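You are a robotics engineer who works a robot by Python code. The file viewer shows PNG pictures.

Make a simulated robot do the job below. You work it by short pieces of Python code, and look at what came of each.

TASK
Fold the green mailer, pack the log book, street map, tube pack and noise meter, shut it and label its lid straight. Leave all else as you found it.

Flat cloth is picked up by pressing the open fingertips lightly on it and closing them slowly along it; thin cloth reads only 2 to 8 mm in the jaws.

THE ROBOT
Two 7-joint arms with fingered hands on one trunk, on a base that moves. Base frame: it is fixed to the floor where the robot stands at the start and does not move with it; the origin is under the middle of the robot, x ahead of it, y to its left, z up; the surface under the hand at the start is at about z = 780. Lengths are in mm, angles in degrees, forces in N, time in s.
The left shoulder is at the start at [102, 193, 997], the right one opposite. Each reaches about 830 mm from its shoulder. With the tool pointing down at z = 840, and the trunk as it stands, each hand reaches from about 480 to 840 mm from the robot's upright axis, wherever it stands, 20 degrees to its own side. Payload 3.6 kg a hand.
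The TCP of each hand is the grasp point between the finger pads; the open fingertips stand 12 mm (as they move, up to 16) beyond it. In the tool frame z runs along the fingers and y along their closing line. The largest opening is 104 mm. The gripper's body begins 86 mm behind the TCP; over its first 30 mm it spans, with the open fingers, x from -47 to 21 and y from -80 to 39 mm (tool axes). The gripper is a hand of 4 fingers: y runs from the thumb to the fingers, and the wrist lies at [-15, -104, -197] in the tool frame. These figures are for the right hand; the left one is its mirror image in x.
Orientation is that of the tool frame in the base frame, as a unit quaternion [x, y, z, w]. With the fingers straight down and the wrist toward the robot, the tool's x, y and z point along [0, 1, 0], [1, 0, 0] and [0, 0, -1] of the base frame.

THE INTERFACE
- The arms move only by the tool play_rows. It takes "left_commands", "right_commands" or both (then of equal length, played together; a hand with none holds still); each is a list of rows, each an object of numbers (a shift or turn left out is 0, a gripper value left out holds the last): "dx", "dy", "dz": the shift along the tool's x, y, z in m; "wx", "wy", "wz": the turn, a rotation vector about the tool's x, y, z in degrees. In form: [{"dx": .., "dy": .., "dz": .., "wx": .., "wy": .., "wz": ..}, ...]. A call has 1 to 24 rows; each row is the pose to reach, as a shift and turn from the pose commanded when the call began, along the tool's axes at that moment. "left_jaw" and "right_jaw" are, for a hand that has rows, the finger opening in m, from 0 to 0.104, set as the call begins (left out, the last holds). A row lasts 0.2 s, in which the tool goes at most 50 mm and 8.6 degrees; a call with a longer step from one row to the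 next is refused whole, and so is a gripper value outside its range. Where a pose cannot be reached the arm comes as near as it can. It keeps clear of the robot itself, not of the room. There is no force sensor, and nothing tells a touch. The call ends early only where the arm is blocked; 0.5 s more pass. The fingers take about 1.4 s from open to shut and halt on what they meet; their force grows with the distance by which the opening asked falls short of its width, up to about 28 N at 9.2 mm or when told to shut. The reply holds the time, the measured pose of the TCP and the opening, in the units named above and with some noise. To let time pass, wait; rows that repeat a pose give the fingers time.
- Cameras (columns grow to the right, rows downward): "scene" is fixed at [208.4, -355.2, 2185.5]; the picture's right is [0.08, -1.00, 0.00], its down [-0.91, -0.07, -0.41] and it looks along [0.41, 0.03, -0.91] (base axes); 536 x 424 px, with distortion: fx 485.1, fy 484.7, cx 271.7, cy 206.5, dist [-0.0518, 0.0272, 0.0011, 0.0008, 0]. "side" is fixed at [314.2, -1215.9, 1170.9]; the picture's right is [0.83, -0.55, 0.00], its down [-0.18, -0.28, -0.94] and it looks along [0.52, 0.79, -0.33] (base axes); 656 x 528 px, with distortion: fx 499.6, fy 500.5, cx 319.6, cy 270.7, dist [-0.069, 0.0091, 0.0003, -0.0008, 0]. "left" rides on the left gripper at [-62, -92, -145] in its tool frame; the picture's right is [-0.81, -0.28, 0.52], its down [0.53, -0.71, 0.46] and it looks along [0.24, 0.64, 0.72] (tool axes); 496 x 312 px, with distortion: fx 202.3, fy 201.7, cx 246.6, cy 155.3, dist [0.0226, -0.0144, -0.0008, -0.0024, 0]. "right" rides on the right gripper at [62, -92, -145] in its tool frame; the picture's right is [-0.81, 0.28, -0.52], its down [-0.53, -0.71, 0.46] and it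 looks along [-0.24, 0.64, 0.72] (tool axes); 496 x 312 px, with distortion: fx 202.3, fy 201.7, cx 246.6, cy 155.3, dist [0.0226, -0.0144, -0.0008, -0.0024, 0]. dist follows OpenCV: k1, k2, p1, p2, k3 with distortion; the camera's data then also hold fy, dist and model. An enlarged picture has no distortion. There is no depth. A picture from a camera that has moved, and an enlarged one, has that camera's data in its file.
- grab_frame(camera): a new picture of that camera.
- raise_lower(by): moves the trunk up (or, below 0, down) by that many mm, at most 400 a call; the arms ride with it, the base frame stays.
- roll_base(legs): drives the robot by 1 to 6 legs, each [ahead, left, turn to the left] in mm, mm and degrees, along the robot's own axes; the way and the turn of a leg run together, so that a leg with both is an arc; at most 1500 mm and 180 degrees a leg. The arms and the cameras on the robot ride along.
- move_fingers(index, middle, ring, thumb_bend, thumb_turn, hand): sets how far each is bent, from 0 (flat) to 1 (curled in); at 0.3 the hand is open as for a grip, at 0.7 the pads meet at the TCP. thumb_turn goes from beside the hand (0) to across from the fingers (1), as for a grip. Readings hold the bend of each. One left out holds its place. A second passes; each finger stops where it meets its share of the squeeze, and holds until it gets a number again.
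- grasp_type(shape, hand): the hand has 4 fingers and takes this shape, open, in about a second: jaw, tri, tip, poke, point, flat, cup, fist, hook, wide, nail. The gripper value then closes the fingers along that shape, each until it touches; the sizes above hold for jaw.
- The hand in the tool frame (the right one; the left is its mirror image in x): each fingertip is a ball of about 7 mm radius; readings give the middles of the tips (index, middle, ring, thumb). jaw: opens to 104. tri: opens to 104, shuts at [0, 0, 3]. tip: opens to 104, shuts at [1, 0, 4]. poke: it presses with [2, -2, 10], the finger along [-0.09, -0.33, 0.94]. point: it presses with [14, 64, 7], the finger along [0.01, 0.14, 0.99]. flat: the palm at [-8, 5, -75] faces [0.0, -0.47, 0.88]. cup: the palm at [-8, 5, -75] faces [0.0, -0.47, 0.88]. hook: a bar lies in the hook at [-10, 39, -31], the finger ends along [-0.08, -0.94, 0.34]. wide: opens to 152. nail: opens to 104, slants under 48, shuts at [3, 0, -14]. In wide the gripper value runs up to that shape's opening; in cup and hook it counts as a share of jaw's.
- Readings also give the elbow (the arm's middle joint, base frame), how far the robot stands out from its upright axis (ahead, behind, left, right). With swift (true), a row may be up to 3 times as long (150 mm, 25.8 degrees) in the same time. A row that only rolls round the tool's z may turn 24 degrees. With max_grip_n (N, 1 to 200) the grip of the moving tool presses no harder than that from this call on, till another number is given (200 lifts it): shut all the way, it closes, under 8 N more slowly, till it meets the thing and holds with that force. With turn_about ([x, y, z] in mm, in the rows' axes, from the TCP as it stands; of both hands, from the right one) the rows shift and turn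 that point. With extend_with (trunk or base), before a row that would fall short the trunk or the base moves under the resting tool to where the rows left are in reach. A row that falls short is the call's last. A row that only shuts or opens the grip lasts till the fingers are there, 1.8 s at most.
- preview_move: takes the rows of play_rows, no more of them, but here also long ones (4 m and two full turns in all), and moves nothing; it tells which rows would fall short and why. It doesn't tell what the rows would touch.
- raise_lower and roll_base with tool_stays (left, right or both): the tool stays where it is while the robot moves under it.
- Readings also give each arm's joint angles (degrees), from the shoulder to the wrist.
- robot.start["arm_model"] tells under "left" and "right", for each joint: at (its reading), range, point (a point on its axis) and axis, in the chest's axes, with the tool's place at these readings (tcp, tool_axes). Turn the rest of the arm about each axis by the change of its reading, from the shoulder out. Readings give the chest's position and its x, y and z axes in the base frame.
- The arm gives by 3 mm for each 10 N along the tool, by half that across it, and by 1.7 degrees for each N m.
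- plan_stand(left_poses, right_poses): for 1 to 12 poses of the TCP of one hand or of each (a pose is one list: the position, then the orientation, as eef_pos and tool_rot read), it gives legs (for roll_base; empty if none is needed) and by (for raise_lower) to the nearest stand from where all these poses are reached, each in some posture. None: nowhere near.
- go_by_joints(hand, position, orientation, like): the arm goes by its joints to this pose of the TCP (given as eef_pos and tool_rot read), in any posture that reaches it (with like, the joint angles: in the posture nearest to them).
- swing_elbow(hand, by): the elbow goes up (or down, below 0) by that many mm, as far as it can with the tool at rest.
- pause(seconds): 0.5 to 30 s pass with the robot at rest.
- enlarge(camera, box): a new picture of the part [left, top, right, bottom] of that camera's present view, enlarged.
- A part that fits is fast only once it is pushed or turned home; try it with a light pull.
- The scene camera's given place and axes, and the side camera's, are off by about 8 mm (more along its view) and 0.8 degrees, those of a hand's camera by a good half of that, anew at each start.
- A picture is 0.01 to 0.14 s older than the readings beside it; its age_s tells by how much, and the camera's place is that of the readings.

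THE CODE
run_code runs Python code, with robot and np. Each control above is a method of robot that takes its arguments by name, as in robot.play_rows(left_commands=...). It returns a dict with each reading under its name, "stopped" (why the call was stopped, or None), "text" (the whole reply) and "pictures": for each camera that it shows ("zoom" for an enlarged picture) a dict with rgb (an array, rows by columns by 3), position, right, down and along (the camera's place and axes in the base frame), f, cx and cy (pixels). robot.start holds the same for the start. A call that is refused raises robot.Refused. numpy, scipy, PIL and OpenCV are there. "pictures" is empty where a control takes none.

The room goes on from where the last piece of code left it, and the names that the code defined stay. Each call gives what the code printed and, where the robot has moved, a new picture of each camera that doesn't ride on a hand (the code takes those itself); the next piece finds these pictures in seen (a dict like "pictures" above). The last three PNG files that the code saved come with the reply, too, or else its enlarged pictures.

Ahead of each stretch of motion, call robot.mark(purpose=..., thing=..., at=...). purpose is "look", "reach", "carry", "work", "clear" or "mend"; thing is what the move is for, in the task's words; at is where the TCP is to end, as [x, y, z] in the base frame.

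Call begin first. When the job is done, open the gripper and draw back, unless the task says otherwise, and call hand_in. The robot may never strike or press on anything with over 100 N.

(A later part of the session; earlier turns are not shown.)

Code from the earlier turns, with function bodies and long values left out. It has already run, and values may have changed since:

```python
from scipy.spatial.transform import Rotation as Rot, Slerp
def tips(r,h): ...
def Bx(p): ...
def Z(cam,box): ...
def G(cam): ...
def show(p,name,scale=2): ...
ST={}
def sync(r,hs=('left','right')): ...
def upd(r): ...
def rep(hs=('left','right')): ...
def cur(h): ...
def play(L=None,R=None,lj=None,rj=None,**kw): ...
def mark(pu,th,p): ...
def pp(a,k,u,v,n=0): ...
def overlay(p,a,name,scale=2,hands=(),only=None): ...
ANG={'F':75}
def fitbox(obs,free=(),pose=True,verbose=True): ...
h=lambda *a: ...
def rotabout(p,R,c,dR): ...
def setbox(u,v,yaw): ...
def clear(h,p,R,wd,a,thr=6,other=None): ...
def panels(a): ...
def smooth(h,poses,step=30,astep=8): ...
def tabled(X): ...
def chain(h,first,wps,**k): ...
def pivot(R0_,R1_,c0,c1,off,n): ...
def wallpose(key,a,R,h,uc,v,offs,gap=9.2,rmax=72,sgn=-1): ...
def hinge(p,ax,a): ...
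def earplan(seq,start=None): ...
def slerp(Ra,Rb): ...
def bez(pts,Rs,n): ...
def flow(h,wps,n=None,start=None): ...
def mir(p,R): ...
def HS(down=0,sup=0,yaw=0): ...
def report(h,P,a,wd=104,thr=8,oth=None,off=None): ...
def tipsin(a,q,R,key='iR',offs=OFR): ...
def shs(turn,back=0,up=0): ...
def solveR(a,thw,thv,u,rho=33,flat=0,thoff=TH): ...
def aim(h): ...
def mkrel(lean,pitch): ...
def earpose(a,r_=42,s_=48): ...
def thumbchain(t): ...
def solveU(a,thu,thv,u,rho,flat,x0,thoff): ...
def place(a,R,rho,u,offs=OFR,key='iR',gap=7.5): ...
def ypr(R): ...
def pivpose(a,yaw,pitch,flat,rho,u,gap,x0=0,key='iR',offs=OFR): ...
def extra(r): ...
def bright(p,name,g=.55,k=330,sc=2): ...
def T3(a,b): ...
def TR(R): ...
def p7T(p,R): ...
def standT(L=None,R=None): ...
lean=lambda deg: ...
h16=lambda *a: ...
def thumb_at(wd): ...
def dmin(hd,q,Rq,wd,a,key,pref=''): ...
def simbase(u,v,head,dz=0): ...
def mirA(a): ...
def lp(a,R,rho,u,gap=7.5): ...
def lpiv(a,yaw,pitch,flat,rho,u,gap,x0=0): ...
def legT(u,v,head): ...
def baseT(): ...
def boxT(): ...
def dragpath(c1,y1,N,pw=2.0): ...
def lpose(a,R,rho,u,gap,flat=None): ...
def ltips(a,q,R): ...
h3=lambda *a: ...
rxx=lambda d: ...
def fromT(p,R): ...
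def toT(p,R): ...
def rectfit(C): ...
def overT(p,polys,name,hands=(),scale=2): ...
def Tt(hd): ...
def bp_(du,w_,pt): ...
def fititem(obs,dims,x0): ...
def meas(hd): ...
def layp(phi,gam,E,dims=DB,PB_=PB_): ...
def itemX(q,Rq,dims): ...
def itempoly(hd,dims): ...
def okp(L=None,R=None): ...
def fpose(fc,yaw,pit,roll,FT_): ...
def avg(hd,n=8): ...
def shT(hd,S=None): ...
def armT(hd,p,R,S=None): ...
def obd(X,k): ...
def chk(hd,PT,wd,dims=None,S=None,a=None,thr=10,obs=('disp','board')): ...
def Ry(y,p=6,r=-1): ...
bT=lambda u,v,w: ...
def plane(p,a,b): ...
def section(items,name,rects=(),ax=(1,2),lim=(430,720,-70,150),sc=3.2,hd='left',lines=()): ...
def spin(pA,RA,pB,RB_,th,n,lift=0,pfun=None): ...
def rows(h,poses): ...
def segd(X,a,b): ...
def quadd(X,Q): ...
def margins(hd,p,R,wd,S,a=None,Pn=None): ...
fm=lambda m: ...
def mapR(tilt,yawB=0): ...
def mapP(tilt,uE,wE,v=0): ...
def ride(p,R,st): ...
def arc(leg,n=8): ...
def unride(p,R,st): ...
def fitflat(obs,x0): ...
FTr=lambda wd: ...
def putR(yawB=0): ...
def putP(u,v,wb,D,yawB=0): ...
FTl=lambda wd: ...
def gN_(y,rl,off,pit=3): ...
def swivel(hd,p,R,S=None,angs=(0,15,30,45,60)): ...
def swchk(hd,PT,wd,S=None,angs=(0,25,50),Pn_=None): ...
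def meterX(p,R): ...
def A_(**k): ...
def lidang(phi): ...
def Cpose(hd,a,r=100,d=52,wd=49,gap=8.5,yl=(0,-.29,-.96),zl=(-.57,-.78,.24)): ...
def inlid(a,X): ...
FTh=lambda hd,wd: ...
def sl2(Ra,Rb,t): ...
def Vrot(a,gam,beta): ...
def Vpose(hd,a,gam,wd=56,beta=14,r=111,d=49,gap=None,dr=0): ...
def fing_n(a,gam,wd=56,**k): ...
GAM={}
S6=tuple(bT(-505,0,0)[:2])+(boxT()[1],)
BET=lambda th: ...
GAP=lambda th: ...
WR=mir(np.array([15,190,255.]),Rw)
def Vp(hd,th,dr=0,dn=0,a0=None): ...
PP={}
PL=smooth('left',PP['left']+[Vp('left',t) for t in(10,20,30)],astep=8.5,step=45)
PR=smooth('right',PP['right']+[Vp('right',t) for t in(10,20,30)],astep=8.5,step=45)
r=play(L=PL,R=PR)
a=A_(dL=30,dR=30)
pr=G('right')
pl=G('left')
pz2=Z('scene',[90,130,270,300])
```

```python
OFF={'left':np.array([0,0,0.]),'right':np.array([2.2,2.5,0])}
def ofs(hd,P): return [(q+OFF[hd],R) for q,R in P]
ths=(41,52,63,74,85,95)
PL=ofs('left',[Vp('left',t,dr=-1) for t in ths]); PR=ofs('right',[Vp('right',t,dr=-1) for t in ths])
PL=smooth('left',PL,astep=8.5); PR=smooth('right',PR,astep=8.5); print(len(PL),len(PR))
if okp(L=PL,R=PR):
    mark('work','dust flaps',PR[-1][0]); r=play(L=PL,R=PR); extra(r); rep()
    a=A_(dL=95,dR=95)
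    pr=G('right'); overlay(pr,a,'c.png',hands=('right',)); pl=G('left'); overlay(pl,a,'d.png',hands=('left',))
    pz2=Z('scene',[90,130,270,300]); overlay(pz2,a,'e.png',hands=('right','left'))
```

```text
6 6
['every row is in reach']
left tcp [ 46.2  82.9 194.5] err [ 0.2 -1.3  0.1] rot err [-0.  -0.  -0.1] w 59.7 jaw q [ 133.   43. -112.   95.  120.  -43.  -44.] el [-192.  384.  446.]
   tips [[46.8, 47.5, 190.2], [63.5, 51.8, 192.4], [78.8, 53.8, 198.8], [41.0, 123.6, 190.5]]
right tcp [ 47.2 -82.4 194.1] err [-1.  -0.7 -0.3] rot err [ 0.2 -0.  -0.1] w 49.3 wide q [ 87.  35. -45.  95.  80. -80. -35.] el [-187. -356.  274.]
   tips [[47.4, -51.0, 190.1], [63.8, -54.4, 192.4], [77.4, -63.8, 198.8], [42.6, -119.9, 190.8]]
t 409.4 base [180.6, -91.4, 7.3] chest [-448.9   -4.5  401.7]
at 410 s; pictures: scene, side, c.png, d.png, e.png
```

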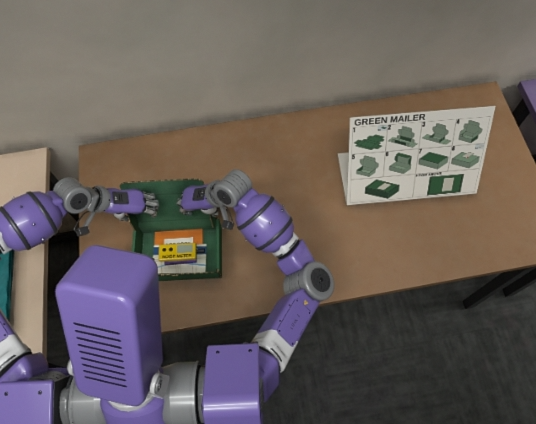

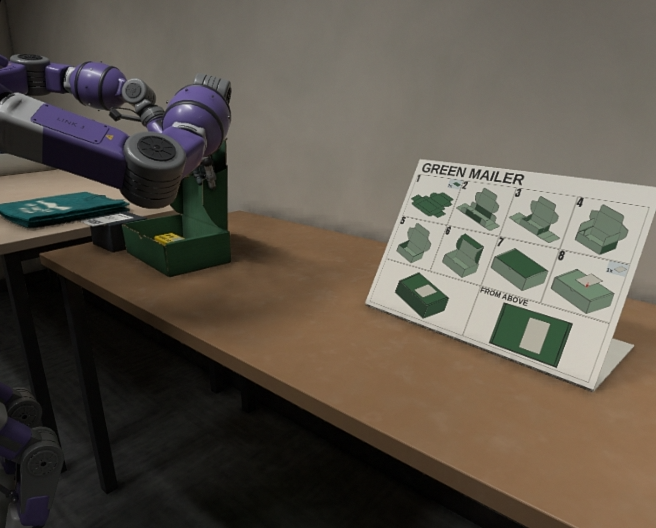

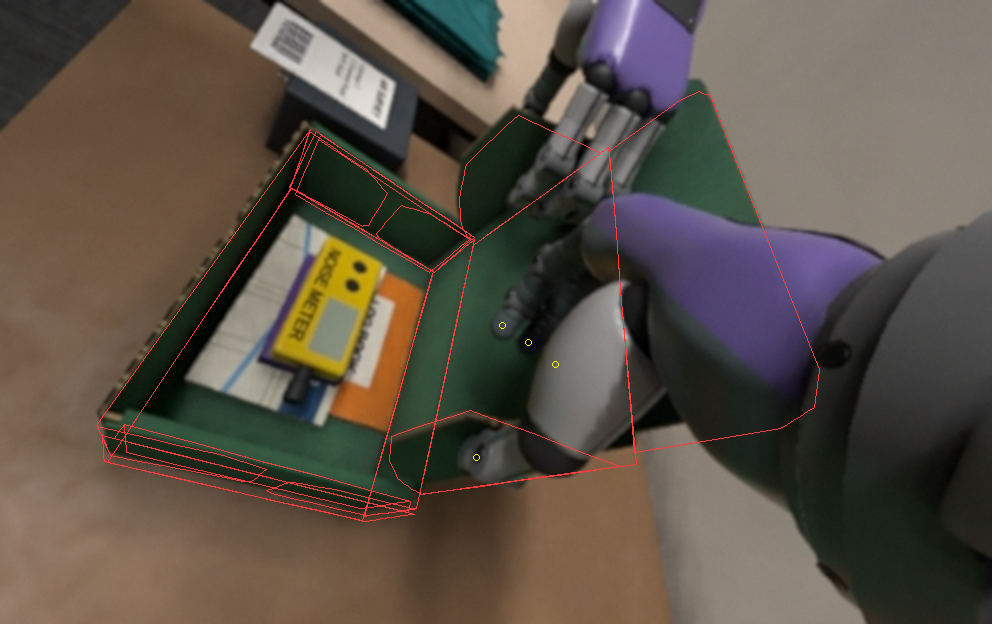

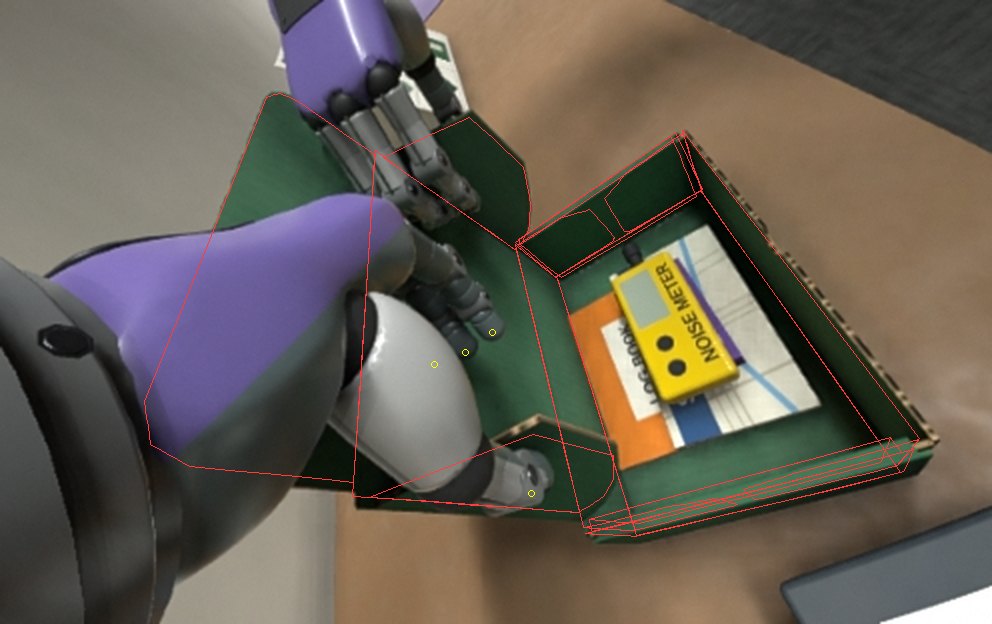

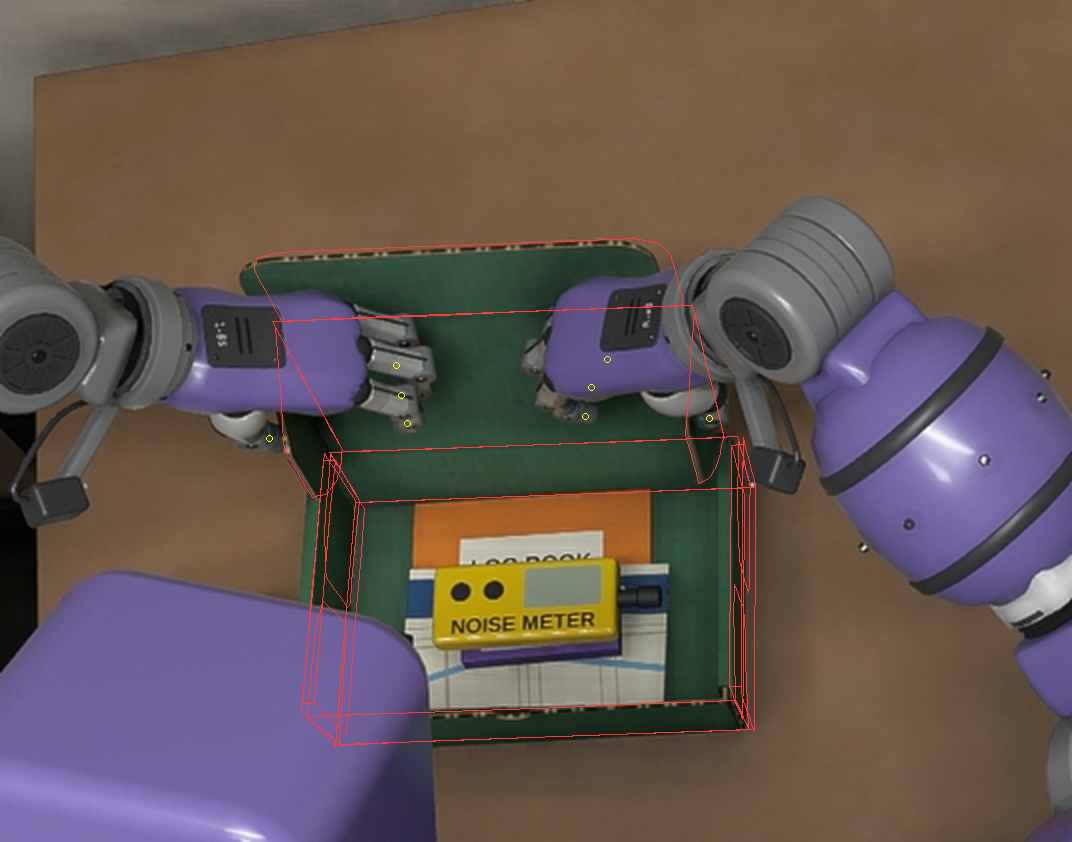

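```python
pz2=Z('scene',[110,160,250,290]); show(pz2,'a.png'); zs=Z('side',[100,130,260,290]); show(zs,'b.png',1.6)
pl=G('left'); bright(pl,'c.png',g=.7,k=300)
```

```text
at 410 s; pictures: a.png, b.png, c.png
```

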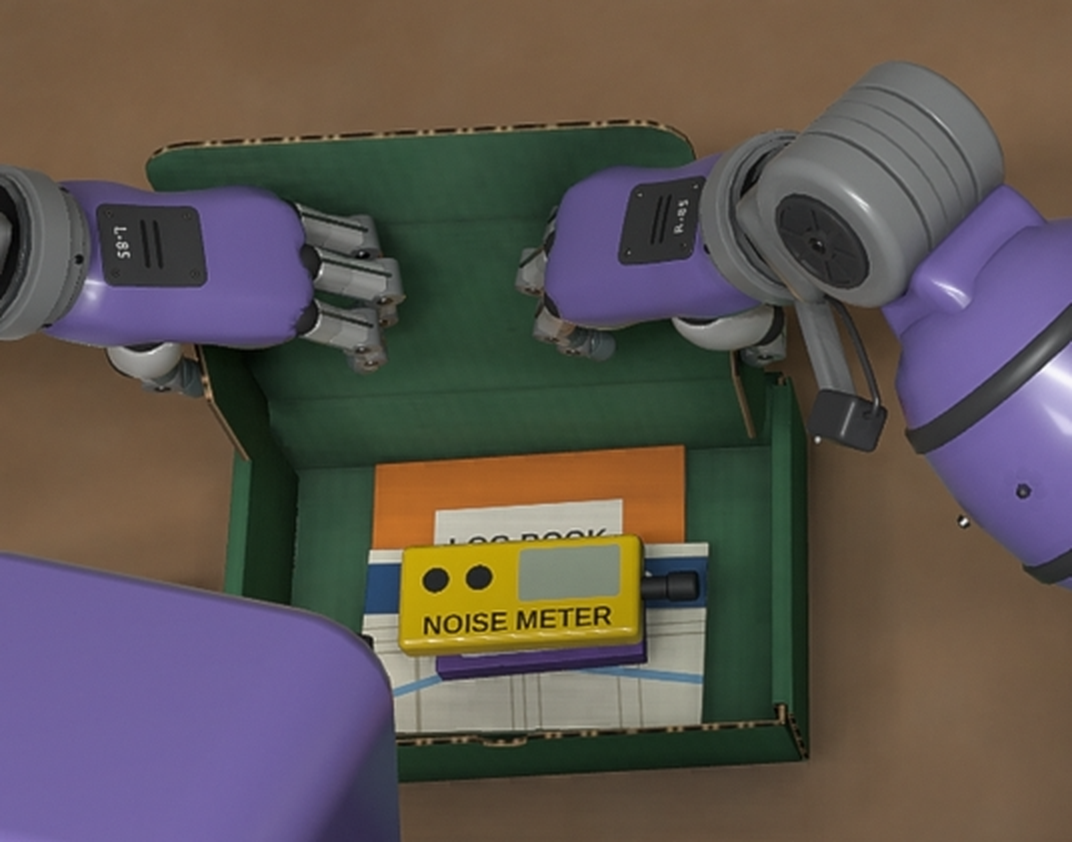

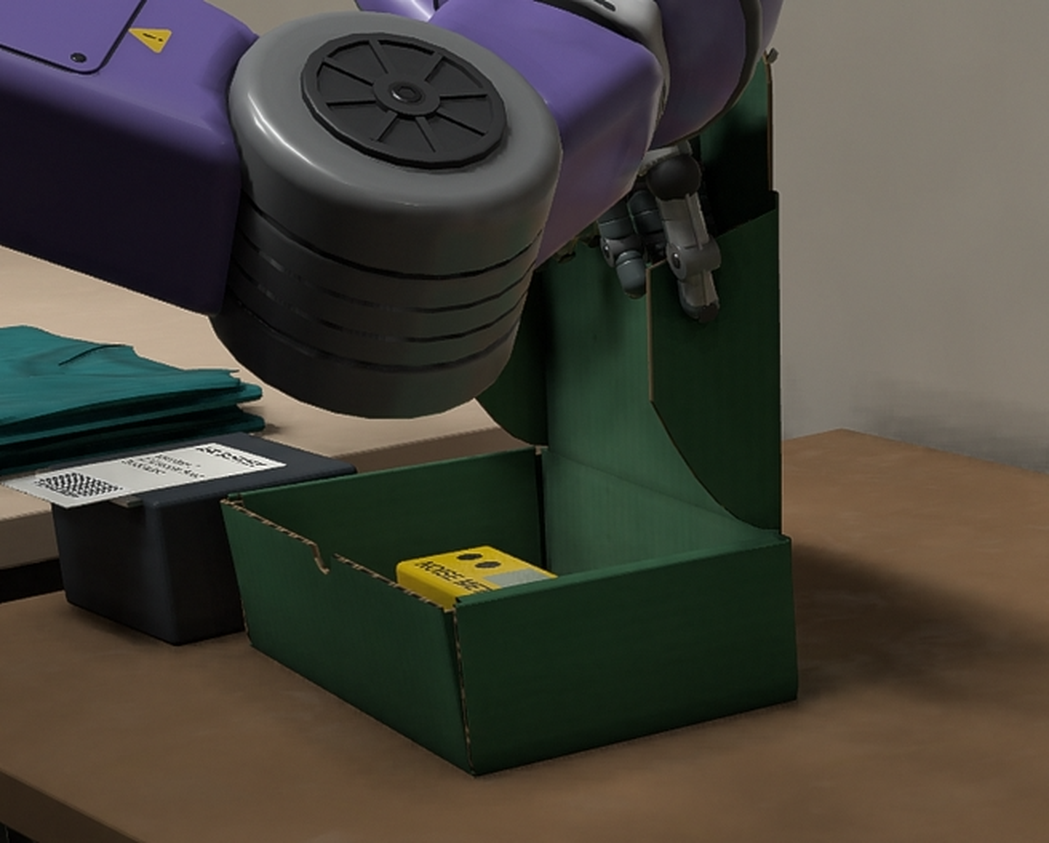

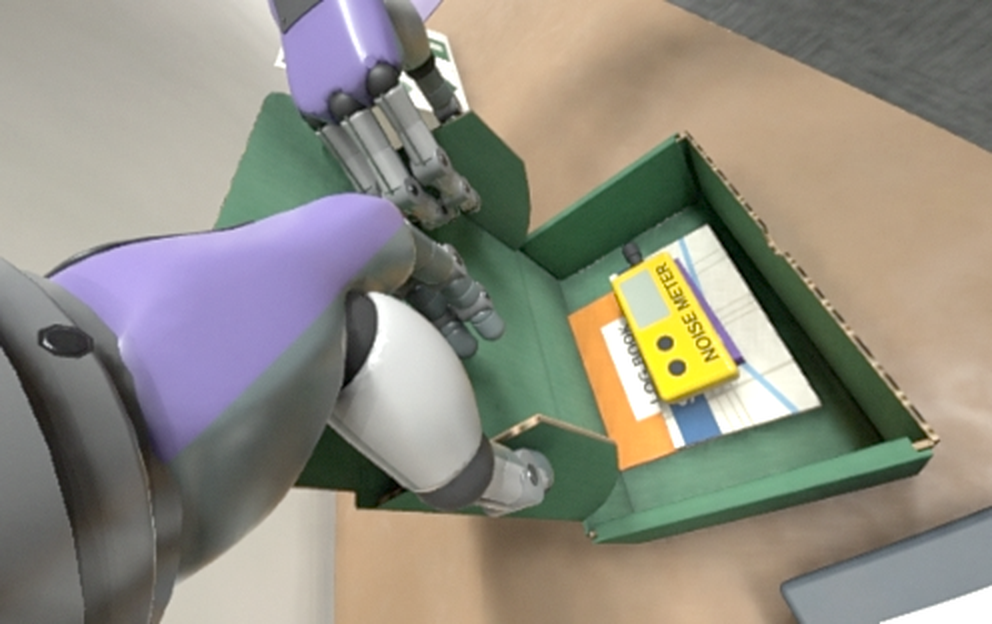

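```python
ANG.update(dL=100,dR=90)
obs=[(zs,h16(474,776),'oR',-80.5,-126.5,-1.5),(zs,h16(798,698),'oR',80.5,-126.5,-1.5),(zs,h16(790,536),'oR',80.5,-201.5,-1.5),(zs,h16(251,646),'F',-79,123.3,-1.5),(zs,h16(221,500),'F',-155,123.3,-1.5),
(zs,h16(648,267),'dR',279,-180,0),(zs,h16(651,400),'dR',222,-180,0),(zs,h16(778,192),'lid',309,-115,0),
(pz2,h(808,758),'oR',-80.5,-126.5,-1.5),(pz2,h(207,393),'dL',279,180,0),(pz2,h(247,459),'dL',222,180,0),(pz2,h(752,437),'dR',222,-180,0),(pz2,h(736,378),'dR',279,-180,0),
(pl,h(540,416),'dL',279,180,0),(pl,h(614,441),'dL',222,180,0),(pl,h(470,112),'dR',279,-180,0),(pl,h(525,163),'dR',222,-180,0),(pl,h(937,442),'F',-155,123.3,-1.5)]
fitbox(obs,free=('lid','dR','dL')); rep()
for hd in('left','right'): print(inlid(ANG,Bx(tips(ST,hd))).round().tolist())
overlay(zs,ANG,'a.png',scale=1.6,hands=('right',)); overlay(pz2,ANG,'b.png',hands=('right','left'))
```

```text
box in table frame [127.2 220.5   0. ] yaw -7.41 {'F': 85.9, 'tilt': 0.0, 'B': 88.4, 'lid': -2.6, 'oL': 90.0, 'eBL': 90.0, 'rx': 0.0, 'ry': 0.0, 'dz': 0.0, 'eBR': 90.0, 'oR': 90.0, 'eFR': 92.0, 'eFL': 90.0, 'iR': 180.0, 'sR': 90.0, 'iL': 180.0, 'sL': 90.0, 'dR': 87.6, 'dL': 103.6, 'tuck': 0.0} res mm [ 0.4  1.3  1.7  1.2  0.9  3.9  0.8  0.1  0.  -0.6  0.7  0.9  0.   0.6  0.3  1.4  2.7  2.3  3.1  2.5  1.3  0.2  0.6  0.6  0.4 -0.4 -1.6  2.4  0.1  2.5  0.5
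  1.6 -0.5  1.4  2.5  2. ]
left tcp [ 48.8  76.9 194.5] err [ 0.2 -1.3  0.1] rot err [-0.  -0.  -0.1] w 59.7 jaw q [ 133.   43. -112.   95.  120.  -43.  -44.] el [-186.  381.  446.]
   tips [[49.1, 41.5, 190.2], [65.8, 45.6, 192.4], [81.1, 47.5, 198.8], [44.1, 117.7, 190.5]]
right tcp [ 47.9 -88.4 194.1] err [-1.  -0.7 -0.3] rot err [ 0.2 -0.  -0.1] w 49.3 wide q [ 87.  35. -45.  95.  80. -80. -35.] el [-189. -360.  274.]
   tips [[48.5, -57.0, 190.1], [64.9, -60.6, 192.4], [78.4, -70.1, 198.8], [42.9, -125.8, 190.8]]
t 409.4 base [180.6, -91.4, 7.3] chest [-447.2   -4.7  401.7]
[[110.0, 42.0, 40.0], [114.0, 46.0, 24.0], [121.0, 47.0, 9.0], [110.0, 118.0, 45.0]]
[[110.0, -57.0, 41.0], [114.0, -61.0, 24.0], [121.0, -70.0, 11.0], [111.0, -126.0, 46.0]]
at 410 s; pictures: a.png, b.png
```

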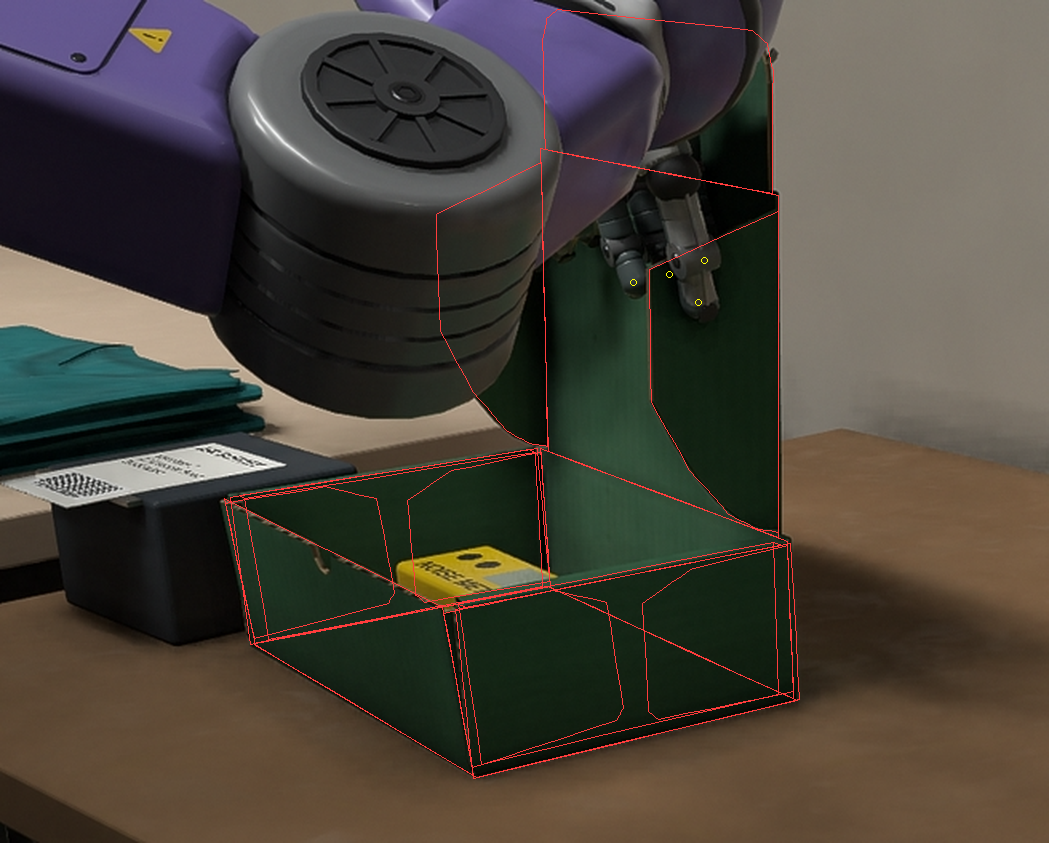

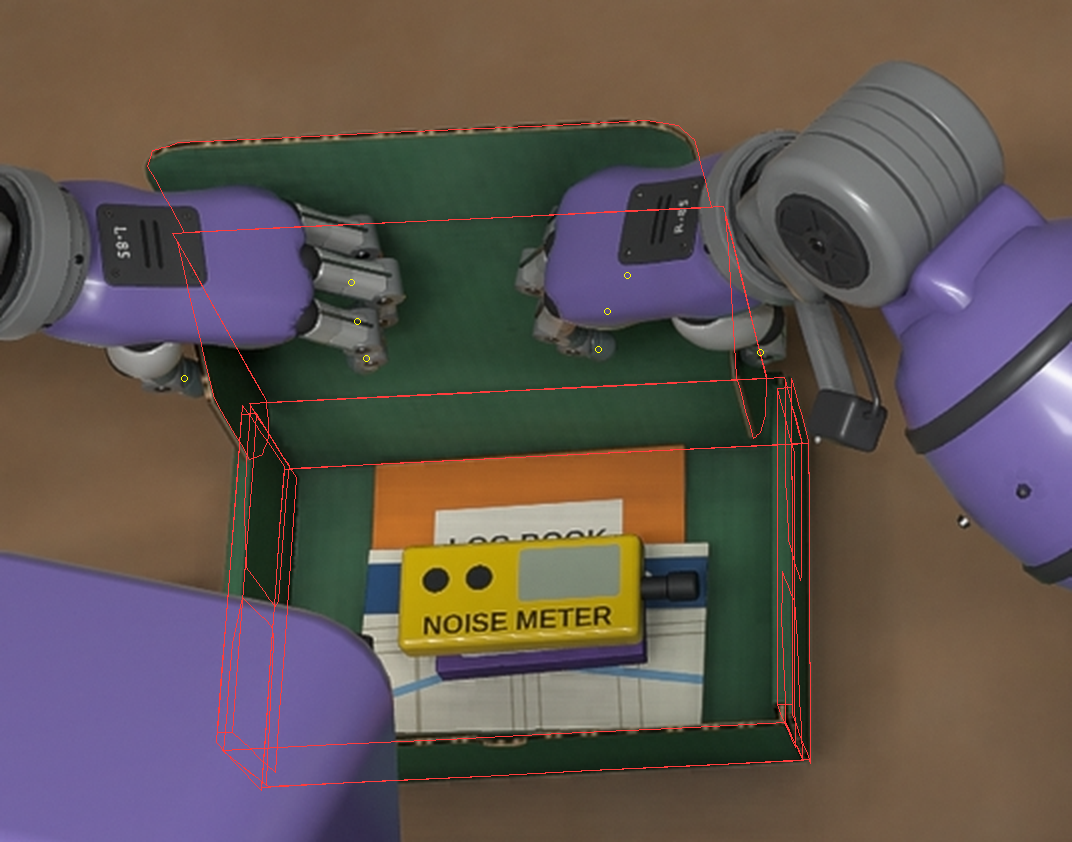

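```python
def Gp(hd,phi=None,th=96,beta=12,r=109,d=47):
    a=A_(dL=th,dR=th)
    if phi is not None: a['lid']=lidang(phi)
    R=Vrot(a,90-th,beta); p=pp(a,'dL',154.5+r,115+d,0)-R.apply([0,0,3.5]); q,Rq=(p,R) if hd=='left' else mir(p,R); return q+OFF[hd],Rq
OFF={'left':np.array([0,1.0,0.]),'right':np.array([1.5,1.2,0])}
PP={}
for hd in('left','right'):
    q0,R0_=cur(hd); q1,R1=Gp(hd); print(hd,q0,q1,inlid(ANG,q1+R1.apply(FTh(hd,3))).round().tolist())
    PP[hd]=[(q0+(q1-q0)*t,sl2(R0_,R1,t)) for t in(.45,.8,1,1,1,1)]
mark('reach','lid',PP['right'][-1][0]); r=play(L=PP['left'],R=PP['right'],lj=0,rj=0,max_grip_n=10); extra(r); rep()
for hd in('left','right'): print(inlid(ANG,Bx(tips(ST,hd))).round().tolist())
a=A_(dL=96,dR=96)
pr=G('right'); overlay(pr,a,'c.png',hands=('right',)); pl=G('left'); overlay(pl,a,'d.png',hands=('left',))
pz2=Z('scene',[110,160,250,290]); overlay(pz2,a,'e.png',hands=('right','left'))
```

```text
left [ 48.7  78.2 194.4] [ 41.9 111.1 192.7] [[108.0, 102.0, 51.0], [111.0, 103.0, 35.0], [118.0, 105.0, 20.0], [109.0, 120.0, 48.0]]
right [ 48.9 -87.7 194.4] [  43.4 -108.9  192.7] [[108.0, -100.0, 50.0], [111.0, -101.0, 33.0], [118.0, -103.0, 18.0], [109.0, -118.0, 46.0]]
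left tcp [ 41.8 110.7 192.8] err [-0.  -0.4  0.1] rot err [-0.1 -0.1 -0.2] w 29.5 jaw q [ 131.   48. -109.   95.  122.  -47.  -52.] el [-202.  399.  434.]
   tips [[37.8, 96.9, 188.6], [53.8, 99.7, 190.1], [69.8, 104.6, 197.1], [38.3, 146.1, 189.3]]
right tcp [  43.5 -111.   192.1] err [ 0.2 -2.1 -0.6] rot err [-0.1  0.  -0.1] w 19.3 wide q [ 86.  37. -43.  95.  85. -82. -42.] el [-197. -372.  274.]
   tips [[39.3, -100.0, 189.5], [56.1, -98.7, 190.2], [72.3, -100.5, 196.1], [41.0, -122.0, 191.5]]
t 411.9 base [180.5, -91.5, 7.3] chest [-447.1   -4.9  401.7]
[[108.0, 97.0, 51.0], [111.0, 100.0, 35.0], [119.0, 105.0, 20.0], [109.0, 146.0, 51.0]]
[[109.0, -100.0, 50.0], [111.0, -99.0, 33.0], [118.0, -100.0, 17.0], [111.0, -122.0, 48.0]]
at 413 s; pictures: scene, side, c.png, d.png, e.png
```

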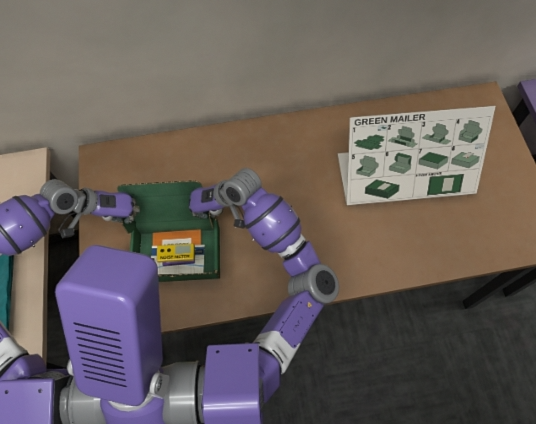

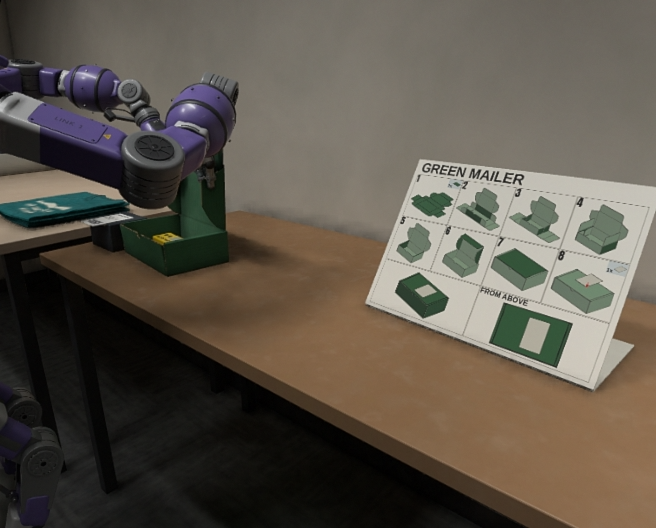

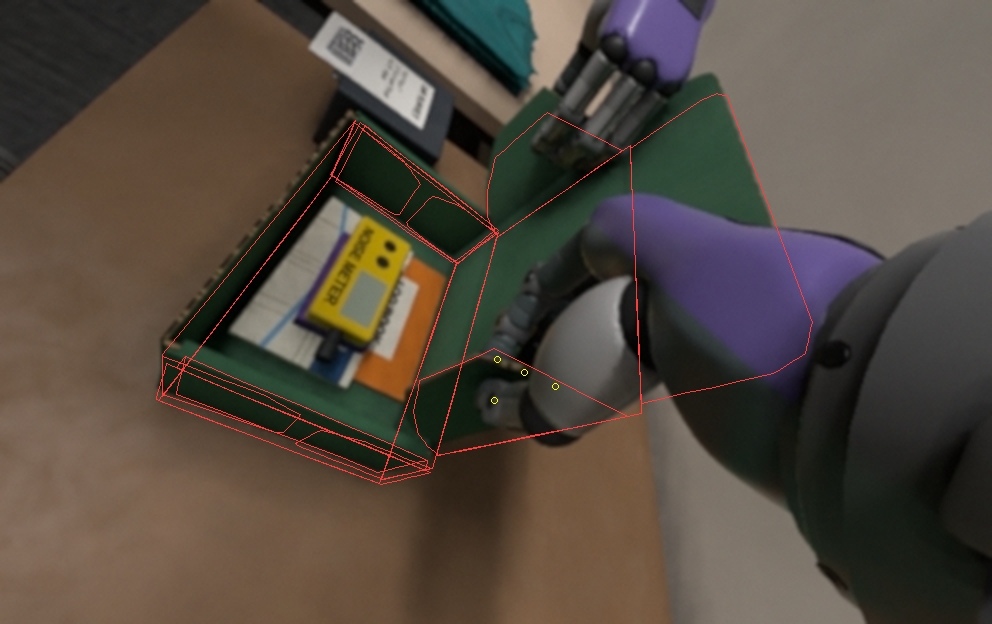

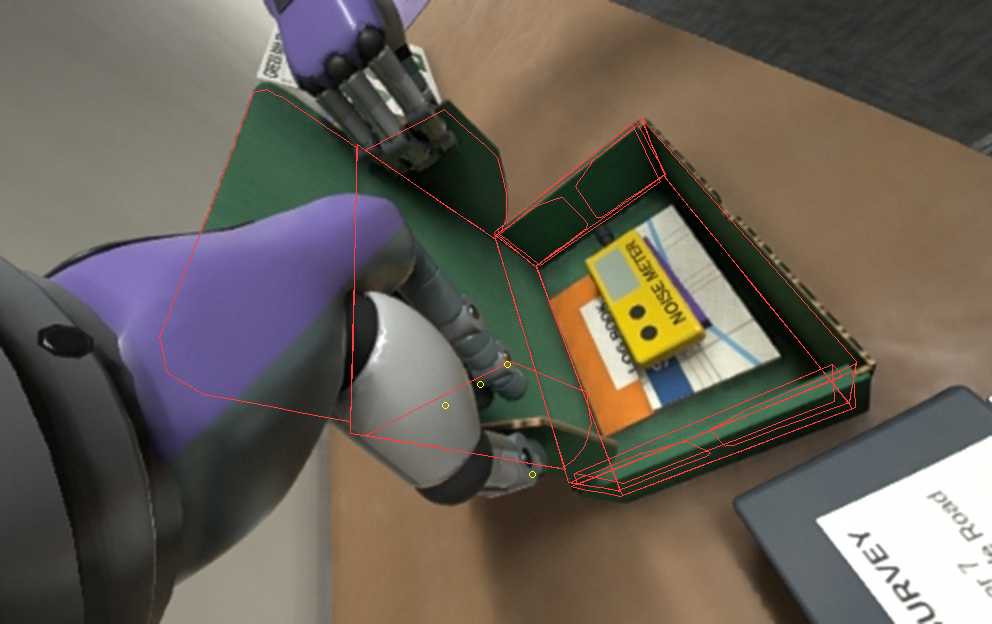

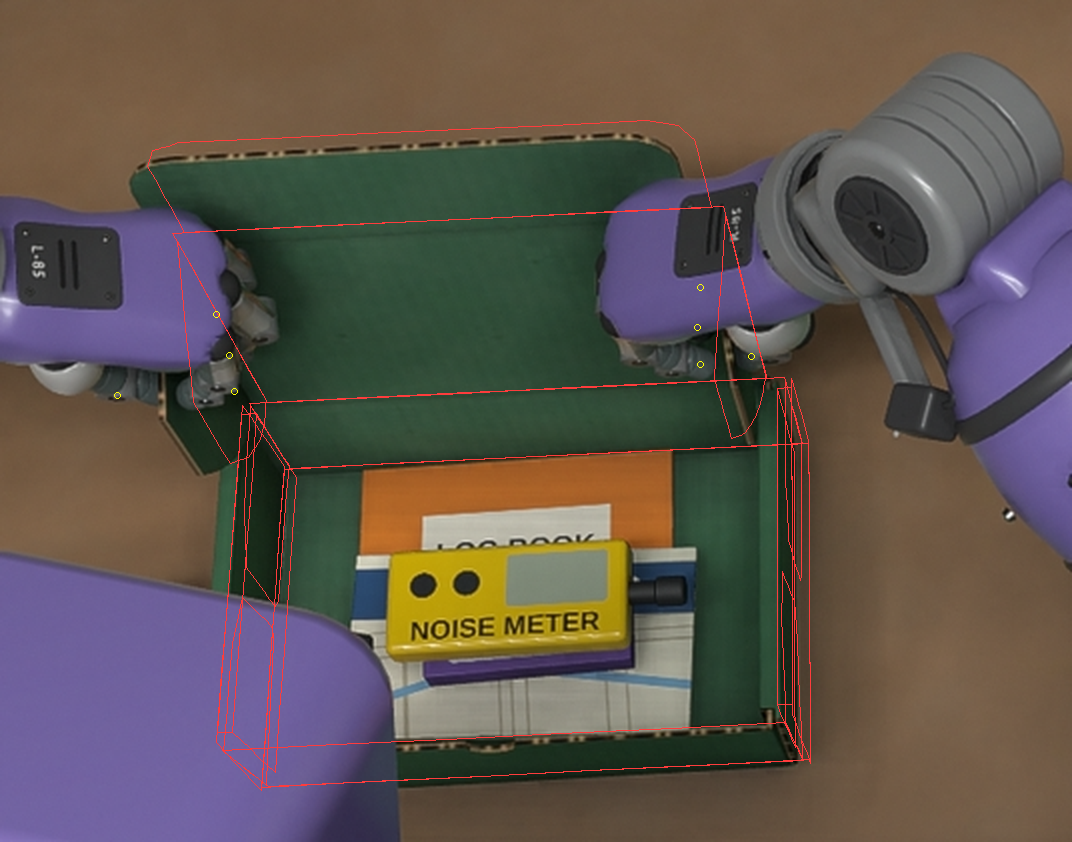

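```python
pl=G('left'); bright(pl,'c.png',g=.7,k=300); pr=G('right'); bright(pr,'d.png',g=.7,k=330); pz2=Z('scene',[110,160,250,290]); show(pz2,'a.png')
```

```text
at 413 s; pictures: c.png, d.png, a.png
```

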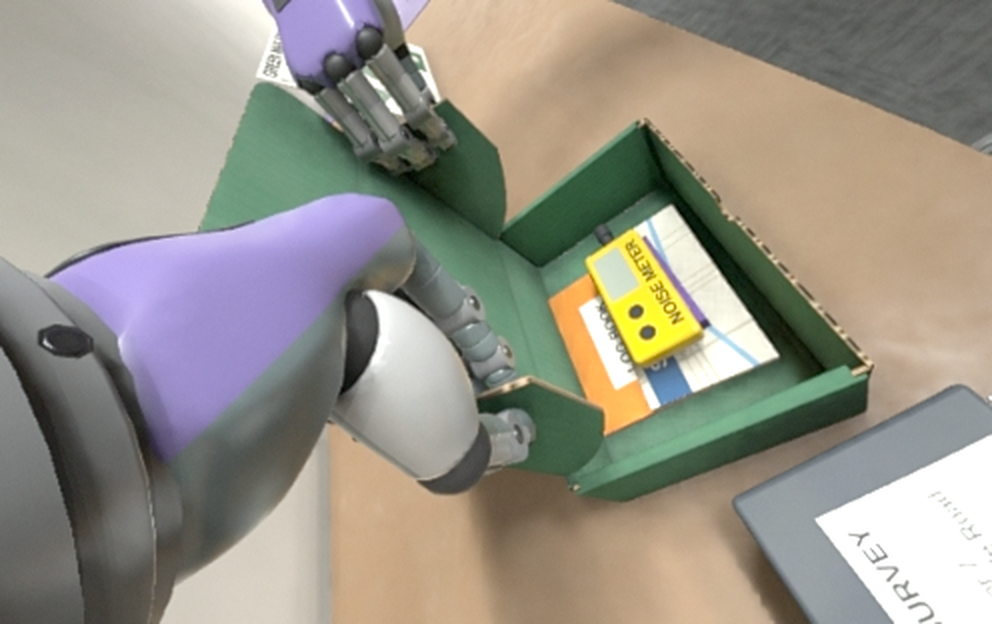

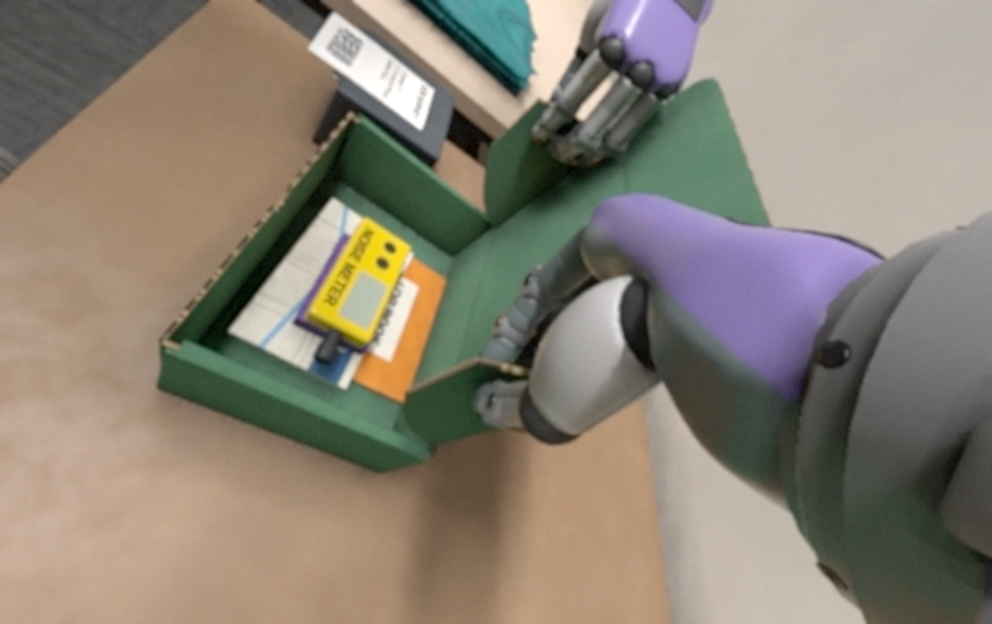

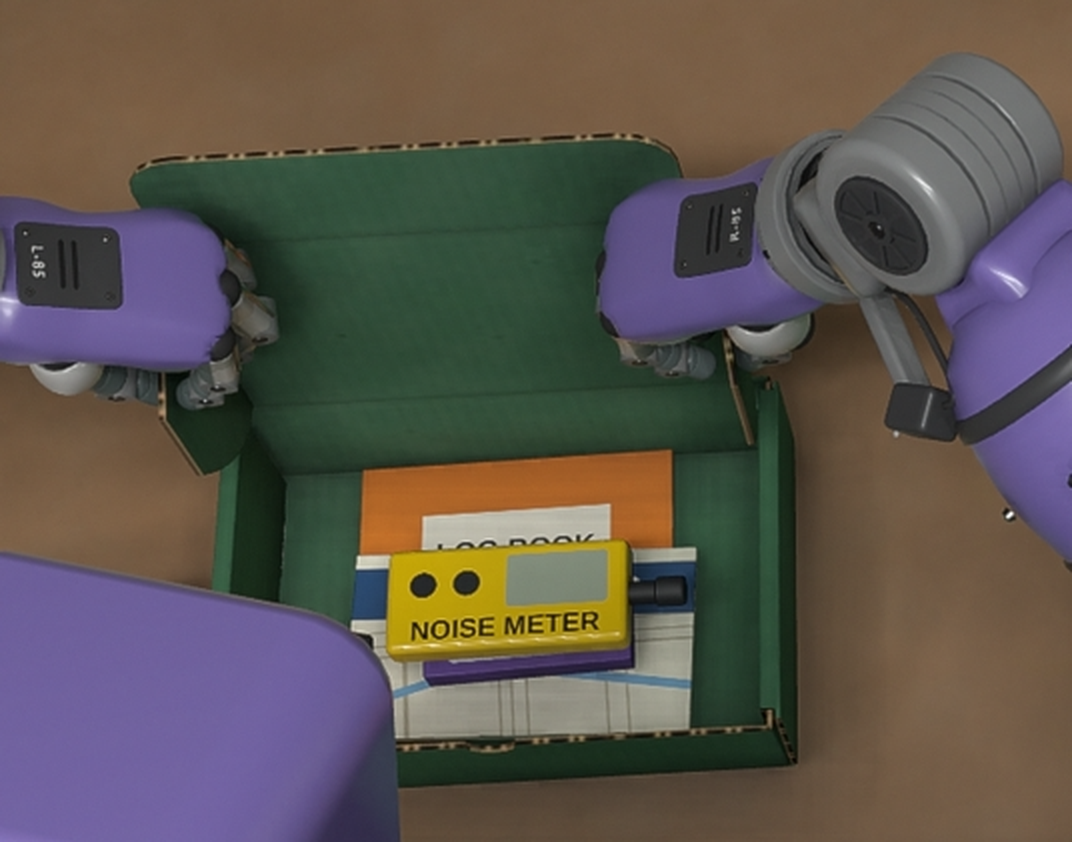

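```python
import re
def tipsnow(hd):
    t=robot.preview_move(**{hd+'_commands':[{'dx':0.0}]})['text']; return np.array(eval(re.search(r'\[\[.*\]\]',t).group(0)))
obs=[(pz2,h(797,763),'oR',-80.5,-126.5,-1.5),(pz2,h(162,417),'dL',279,180,0),(pz2,h(203,473),'dL',222,180,0),(pz2,h(750,444),'dR',222,-180,0),(pz2,h(733,383),'dR',279,-180,0),(pz2,h(151,161),'tuck',378,93,0),(pz2,h(628,134),'tuck',378,-93,0),
(pl,h(530,378),'dL',279,180,0),(pl,h(603,407),'dL',222,180,0),(pl,h(448,101),'dR',279,-180,0),(pl,h(497,147),'dR',222,-180,0),(pl,h(873,367),'F',-155,123.3,-1.5),(pl,h(643,120),'F',-155,-123.3,-1.5),
(pr,h(480,358),'dR',279,-180,0),(pr,h(412,389),'dR',222,-180,0),(pr,h(159,385),'oR',-80.5,-126.5,-1.5),(pr,h(381,471),'oR',80.5,-126.5,-1.5),(pr,h(541,100),'dL',279,180,0)]
fitbox(obs,free=('lid','dR','dL'))
for hd in('left','right'): print(hd,inlid(ANG,cur(hd)[0][None]).round(),inlid(ANG,Bx(tipsnow(hd))).round().tolist())
overlay(pz2,ANG,'b.png')
```

```text
box in table frame [126.6 228.6   0. ] yaw -6.99 {'F': 85.9, 'tilt': 0.0, 'B': 88.4, 'lid': -1.4, 'oL': 90.0, 'eBL': 90.0, 'rx': 0.0, 'ry': 0.0, 'dz': 0.0, 'eBR': 90.0, 'oR': 90.0, 'eFR': 92.0, 'eFL': 90.0, 'iR': 180.0, 'sR': 90.0, 'iL': 180.0, 'sL': 90.0, 'dR': 82.1, 'dL': 93.2, 'tuck': 0.0} res mm [ 0.3  1.   1.7  0.1  0.4  0.8 -0.3 -0.3 -0.1  0.7  1.8 -0.8 -1.6 -0.1  0.1  1.   0.6  1.9 -0.4  1.6  1.7  4.1  3.8  2.6  4.5  0.7  0.2  1.2 -2.   2.   0.1
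  5.1  0.8  3.6 -0.2  1.2]
left [[114. 103.  43.]] [[110.0, 105.0, 48.0], [113.0, 104.0, 31.0], [117.0, 105.0, 15.0], [112.0, 119.0, 45.0]]
right [[ 114. -117.   43.]] [[108.0, -108.0, 48.0], [112.0, -107.0, 31.0], [118.0, -109.0, 16.0], [111.0, -129.0, 44.0]]
at 413 s; pictures: scene, side, b.png
```

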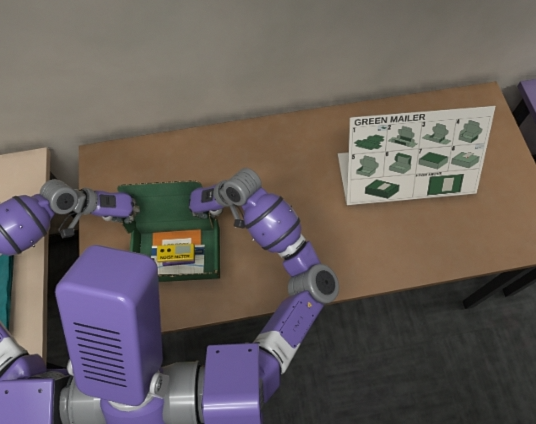

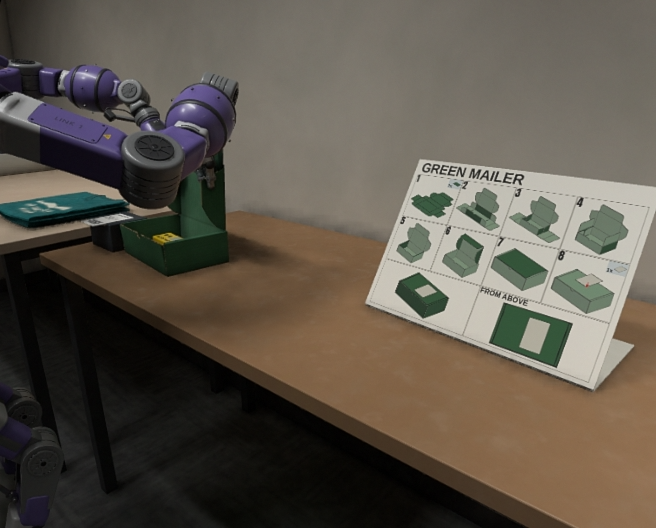

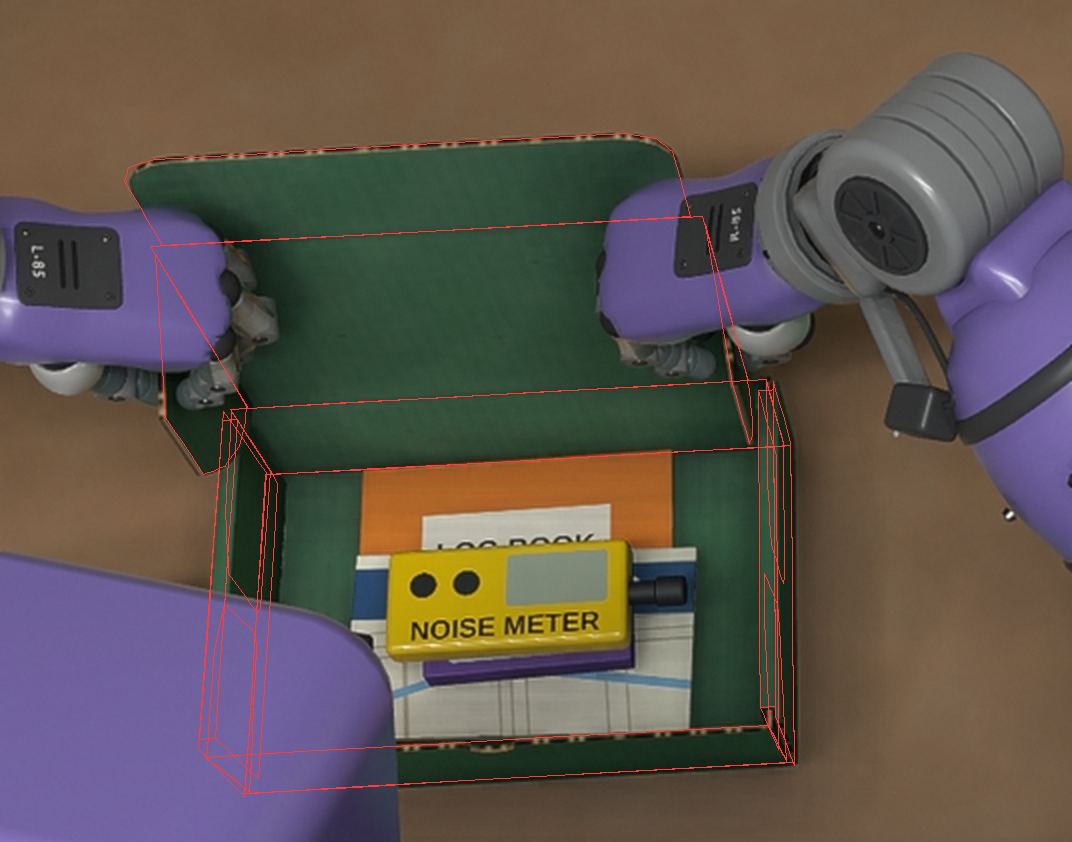

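```python
tb=boxT(); setbox(tb[0][0]-0.5,tb[0][1]-1.5,tb[1])
HG=pp(ANG,'lid',154.5,0,0); print(HG)
phi0=180-ANG['B']-ANG['lid']
BASE={'left':(cur('left')[0]+[0,-4.5,0],cur('left')[1]),'right':(cur('right')[0]+[0,12,0],cur('right')[1])}
def Lp(hd,phi,f=1):
    q,R=BASE[hd]; q=cur0[hd]+(q-cur0[hd])*f; return rotabout(q,R,HG,Rot.from_euler('y',-(phi0-phi),degrees=True))
cur0={hd:cur(hd)[0] for hd in BASE}
seq=[(phi0-1,.5),(phi0-5,1),(82,1),(76,1),(70,1)]
PL=[Lp('left',*s) for s in seq]; PR=[Lp('right',*s) for s in seq]
full=[Lp('left',p_) for p_ in(60,50,44,38)]
for (q,Rq),p_ in zip(full,(60,50,44,38)): print(p_,q.round(),fm(margins('left',*toT(q,Rq),3,ST,a=A_(dL=96,dR=96,lid=lidang(p_)))))
if okp(L=PL+full,R=PR+[Lp('right',p_) for p_ in(60,50,44,38)]):
    mark('work','lid',PR[-1][0]); r=play(L=PL,R=PR); extra(r); rep()
    a=A_(dL=96,dR=96,lid=lidang(70))
    for hd in('left','right'): print(inlid(a,Bx(tips(ST,hd))).round().tolist())
    pr=G('right'); overlay(pr,a,'c.png',hands=('right',)); pl=G('left'); overlay(pl,a,'d.png',hands=('left',))
    zs=Z('side',[100,130,260,290]); overlay(zs,a,'e.png',scale=1.6)
```

```text
[81.   0.  77.2]
60 [-12. 100. 154.] D 301 q6 62 box 10 board 656 tab 110 disp 115
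50 [-24. 100. 137.] D 282 q6 49 box 10 board 661 tab 97 disp 83
44 [-30. 100. 126.] D 281 q6 39 box 10 board 662 tab 96 disp 60
38 [-35. 100. 114.] D 286 q6 28 box 10 board 661 tab 97 disp 41
['every row is in reach']
left tcp [  0.4 100.  171.5] err [-2.   0.3  2.2] rot err [-0.1 -0.  -0.4] w 0.2 jaw q [ 138.   59. -124.  124.   70.  -23.  -17.] el [-243.  434.  438.]
   tips [[-3.7, 103.5, 166.4], [11.7, 104.1, 174.1], [25.4, 102.3, 184.8], [-0.9, 116.0, 168.2]]
right tcp [  -0.  -103.4  169.8] err [-2.3  0.3  0.5] rot err [ 0.1 -0.3  0.1] w 6.9 wide q [ 70.  48. -42. 124.  64. -63. -37.] el [-269. -421.  240.]
   tips [[-3.2, -95.5, 164.5], [11.2, -99.0, 173.2], [23.6, -98.0, 185.4], [-0.1, -110.9, 168.0]]
t 414.4 base [180.5, -91.4, 7.3] chest [-445.8   -8.5  399.8]
[[113.0, 103.0, 49.0], [115.0, 104.0, 32.0], [120.0, 102.0, 15.0], [114.0, 116.0, 46.0]]
[[111.0, -96.0, 49.0], [114.0, -99.0, 33.0], [121.0, -98.0, 17.0], [113.0, -111.0, 45.0]]
at 415 s; pictures: scene, side, c.png, d.png, e.png
```

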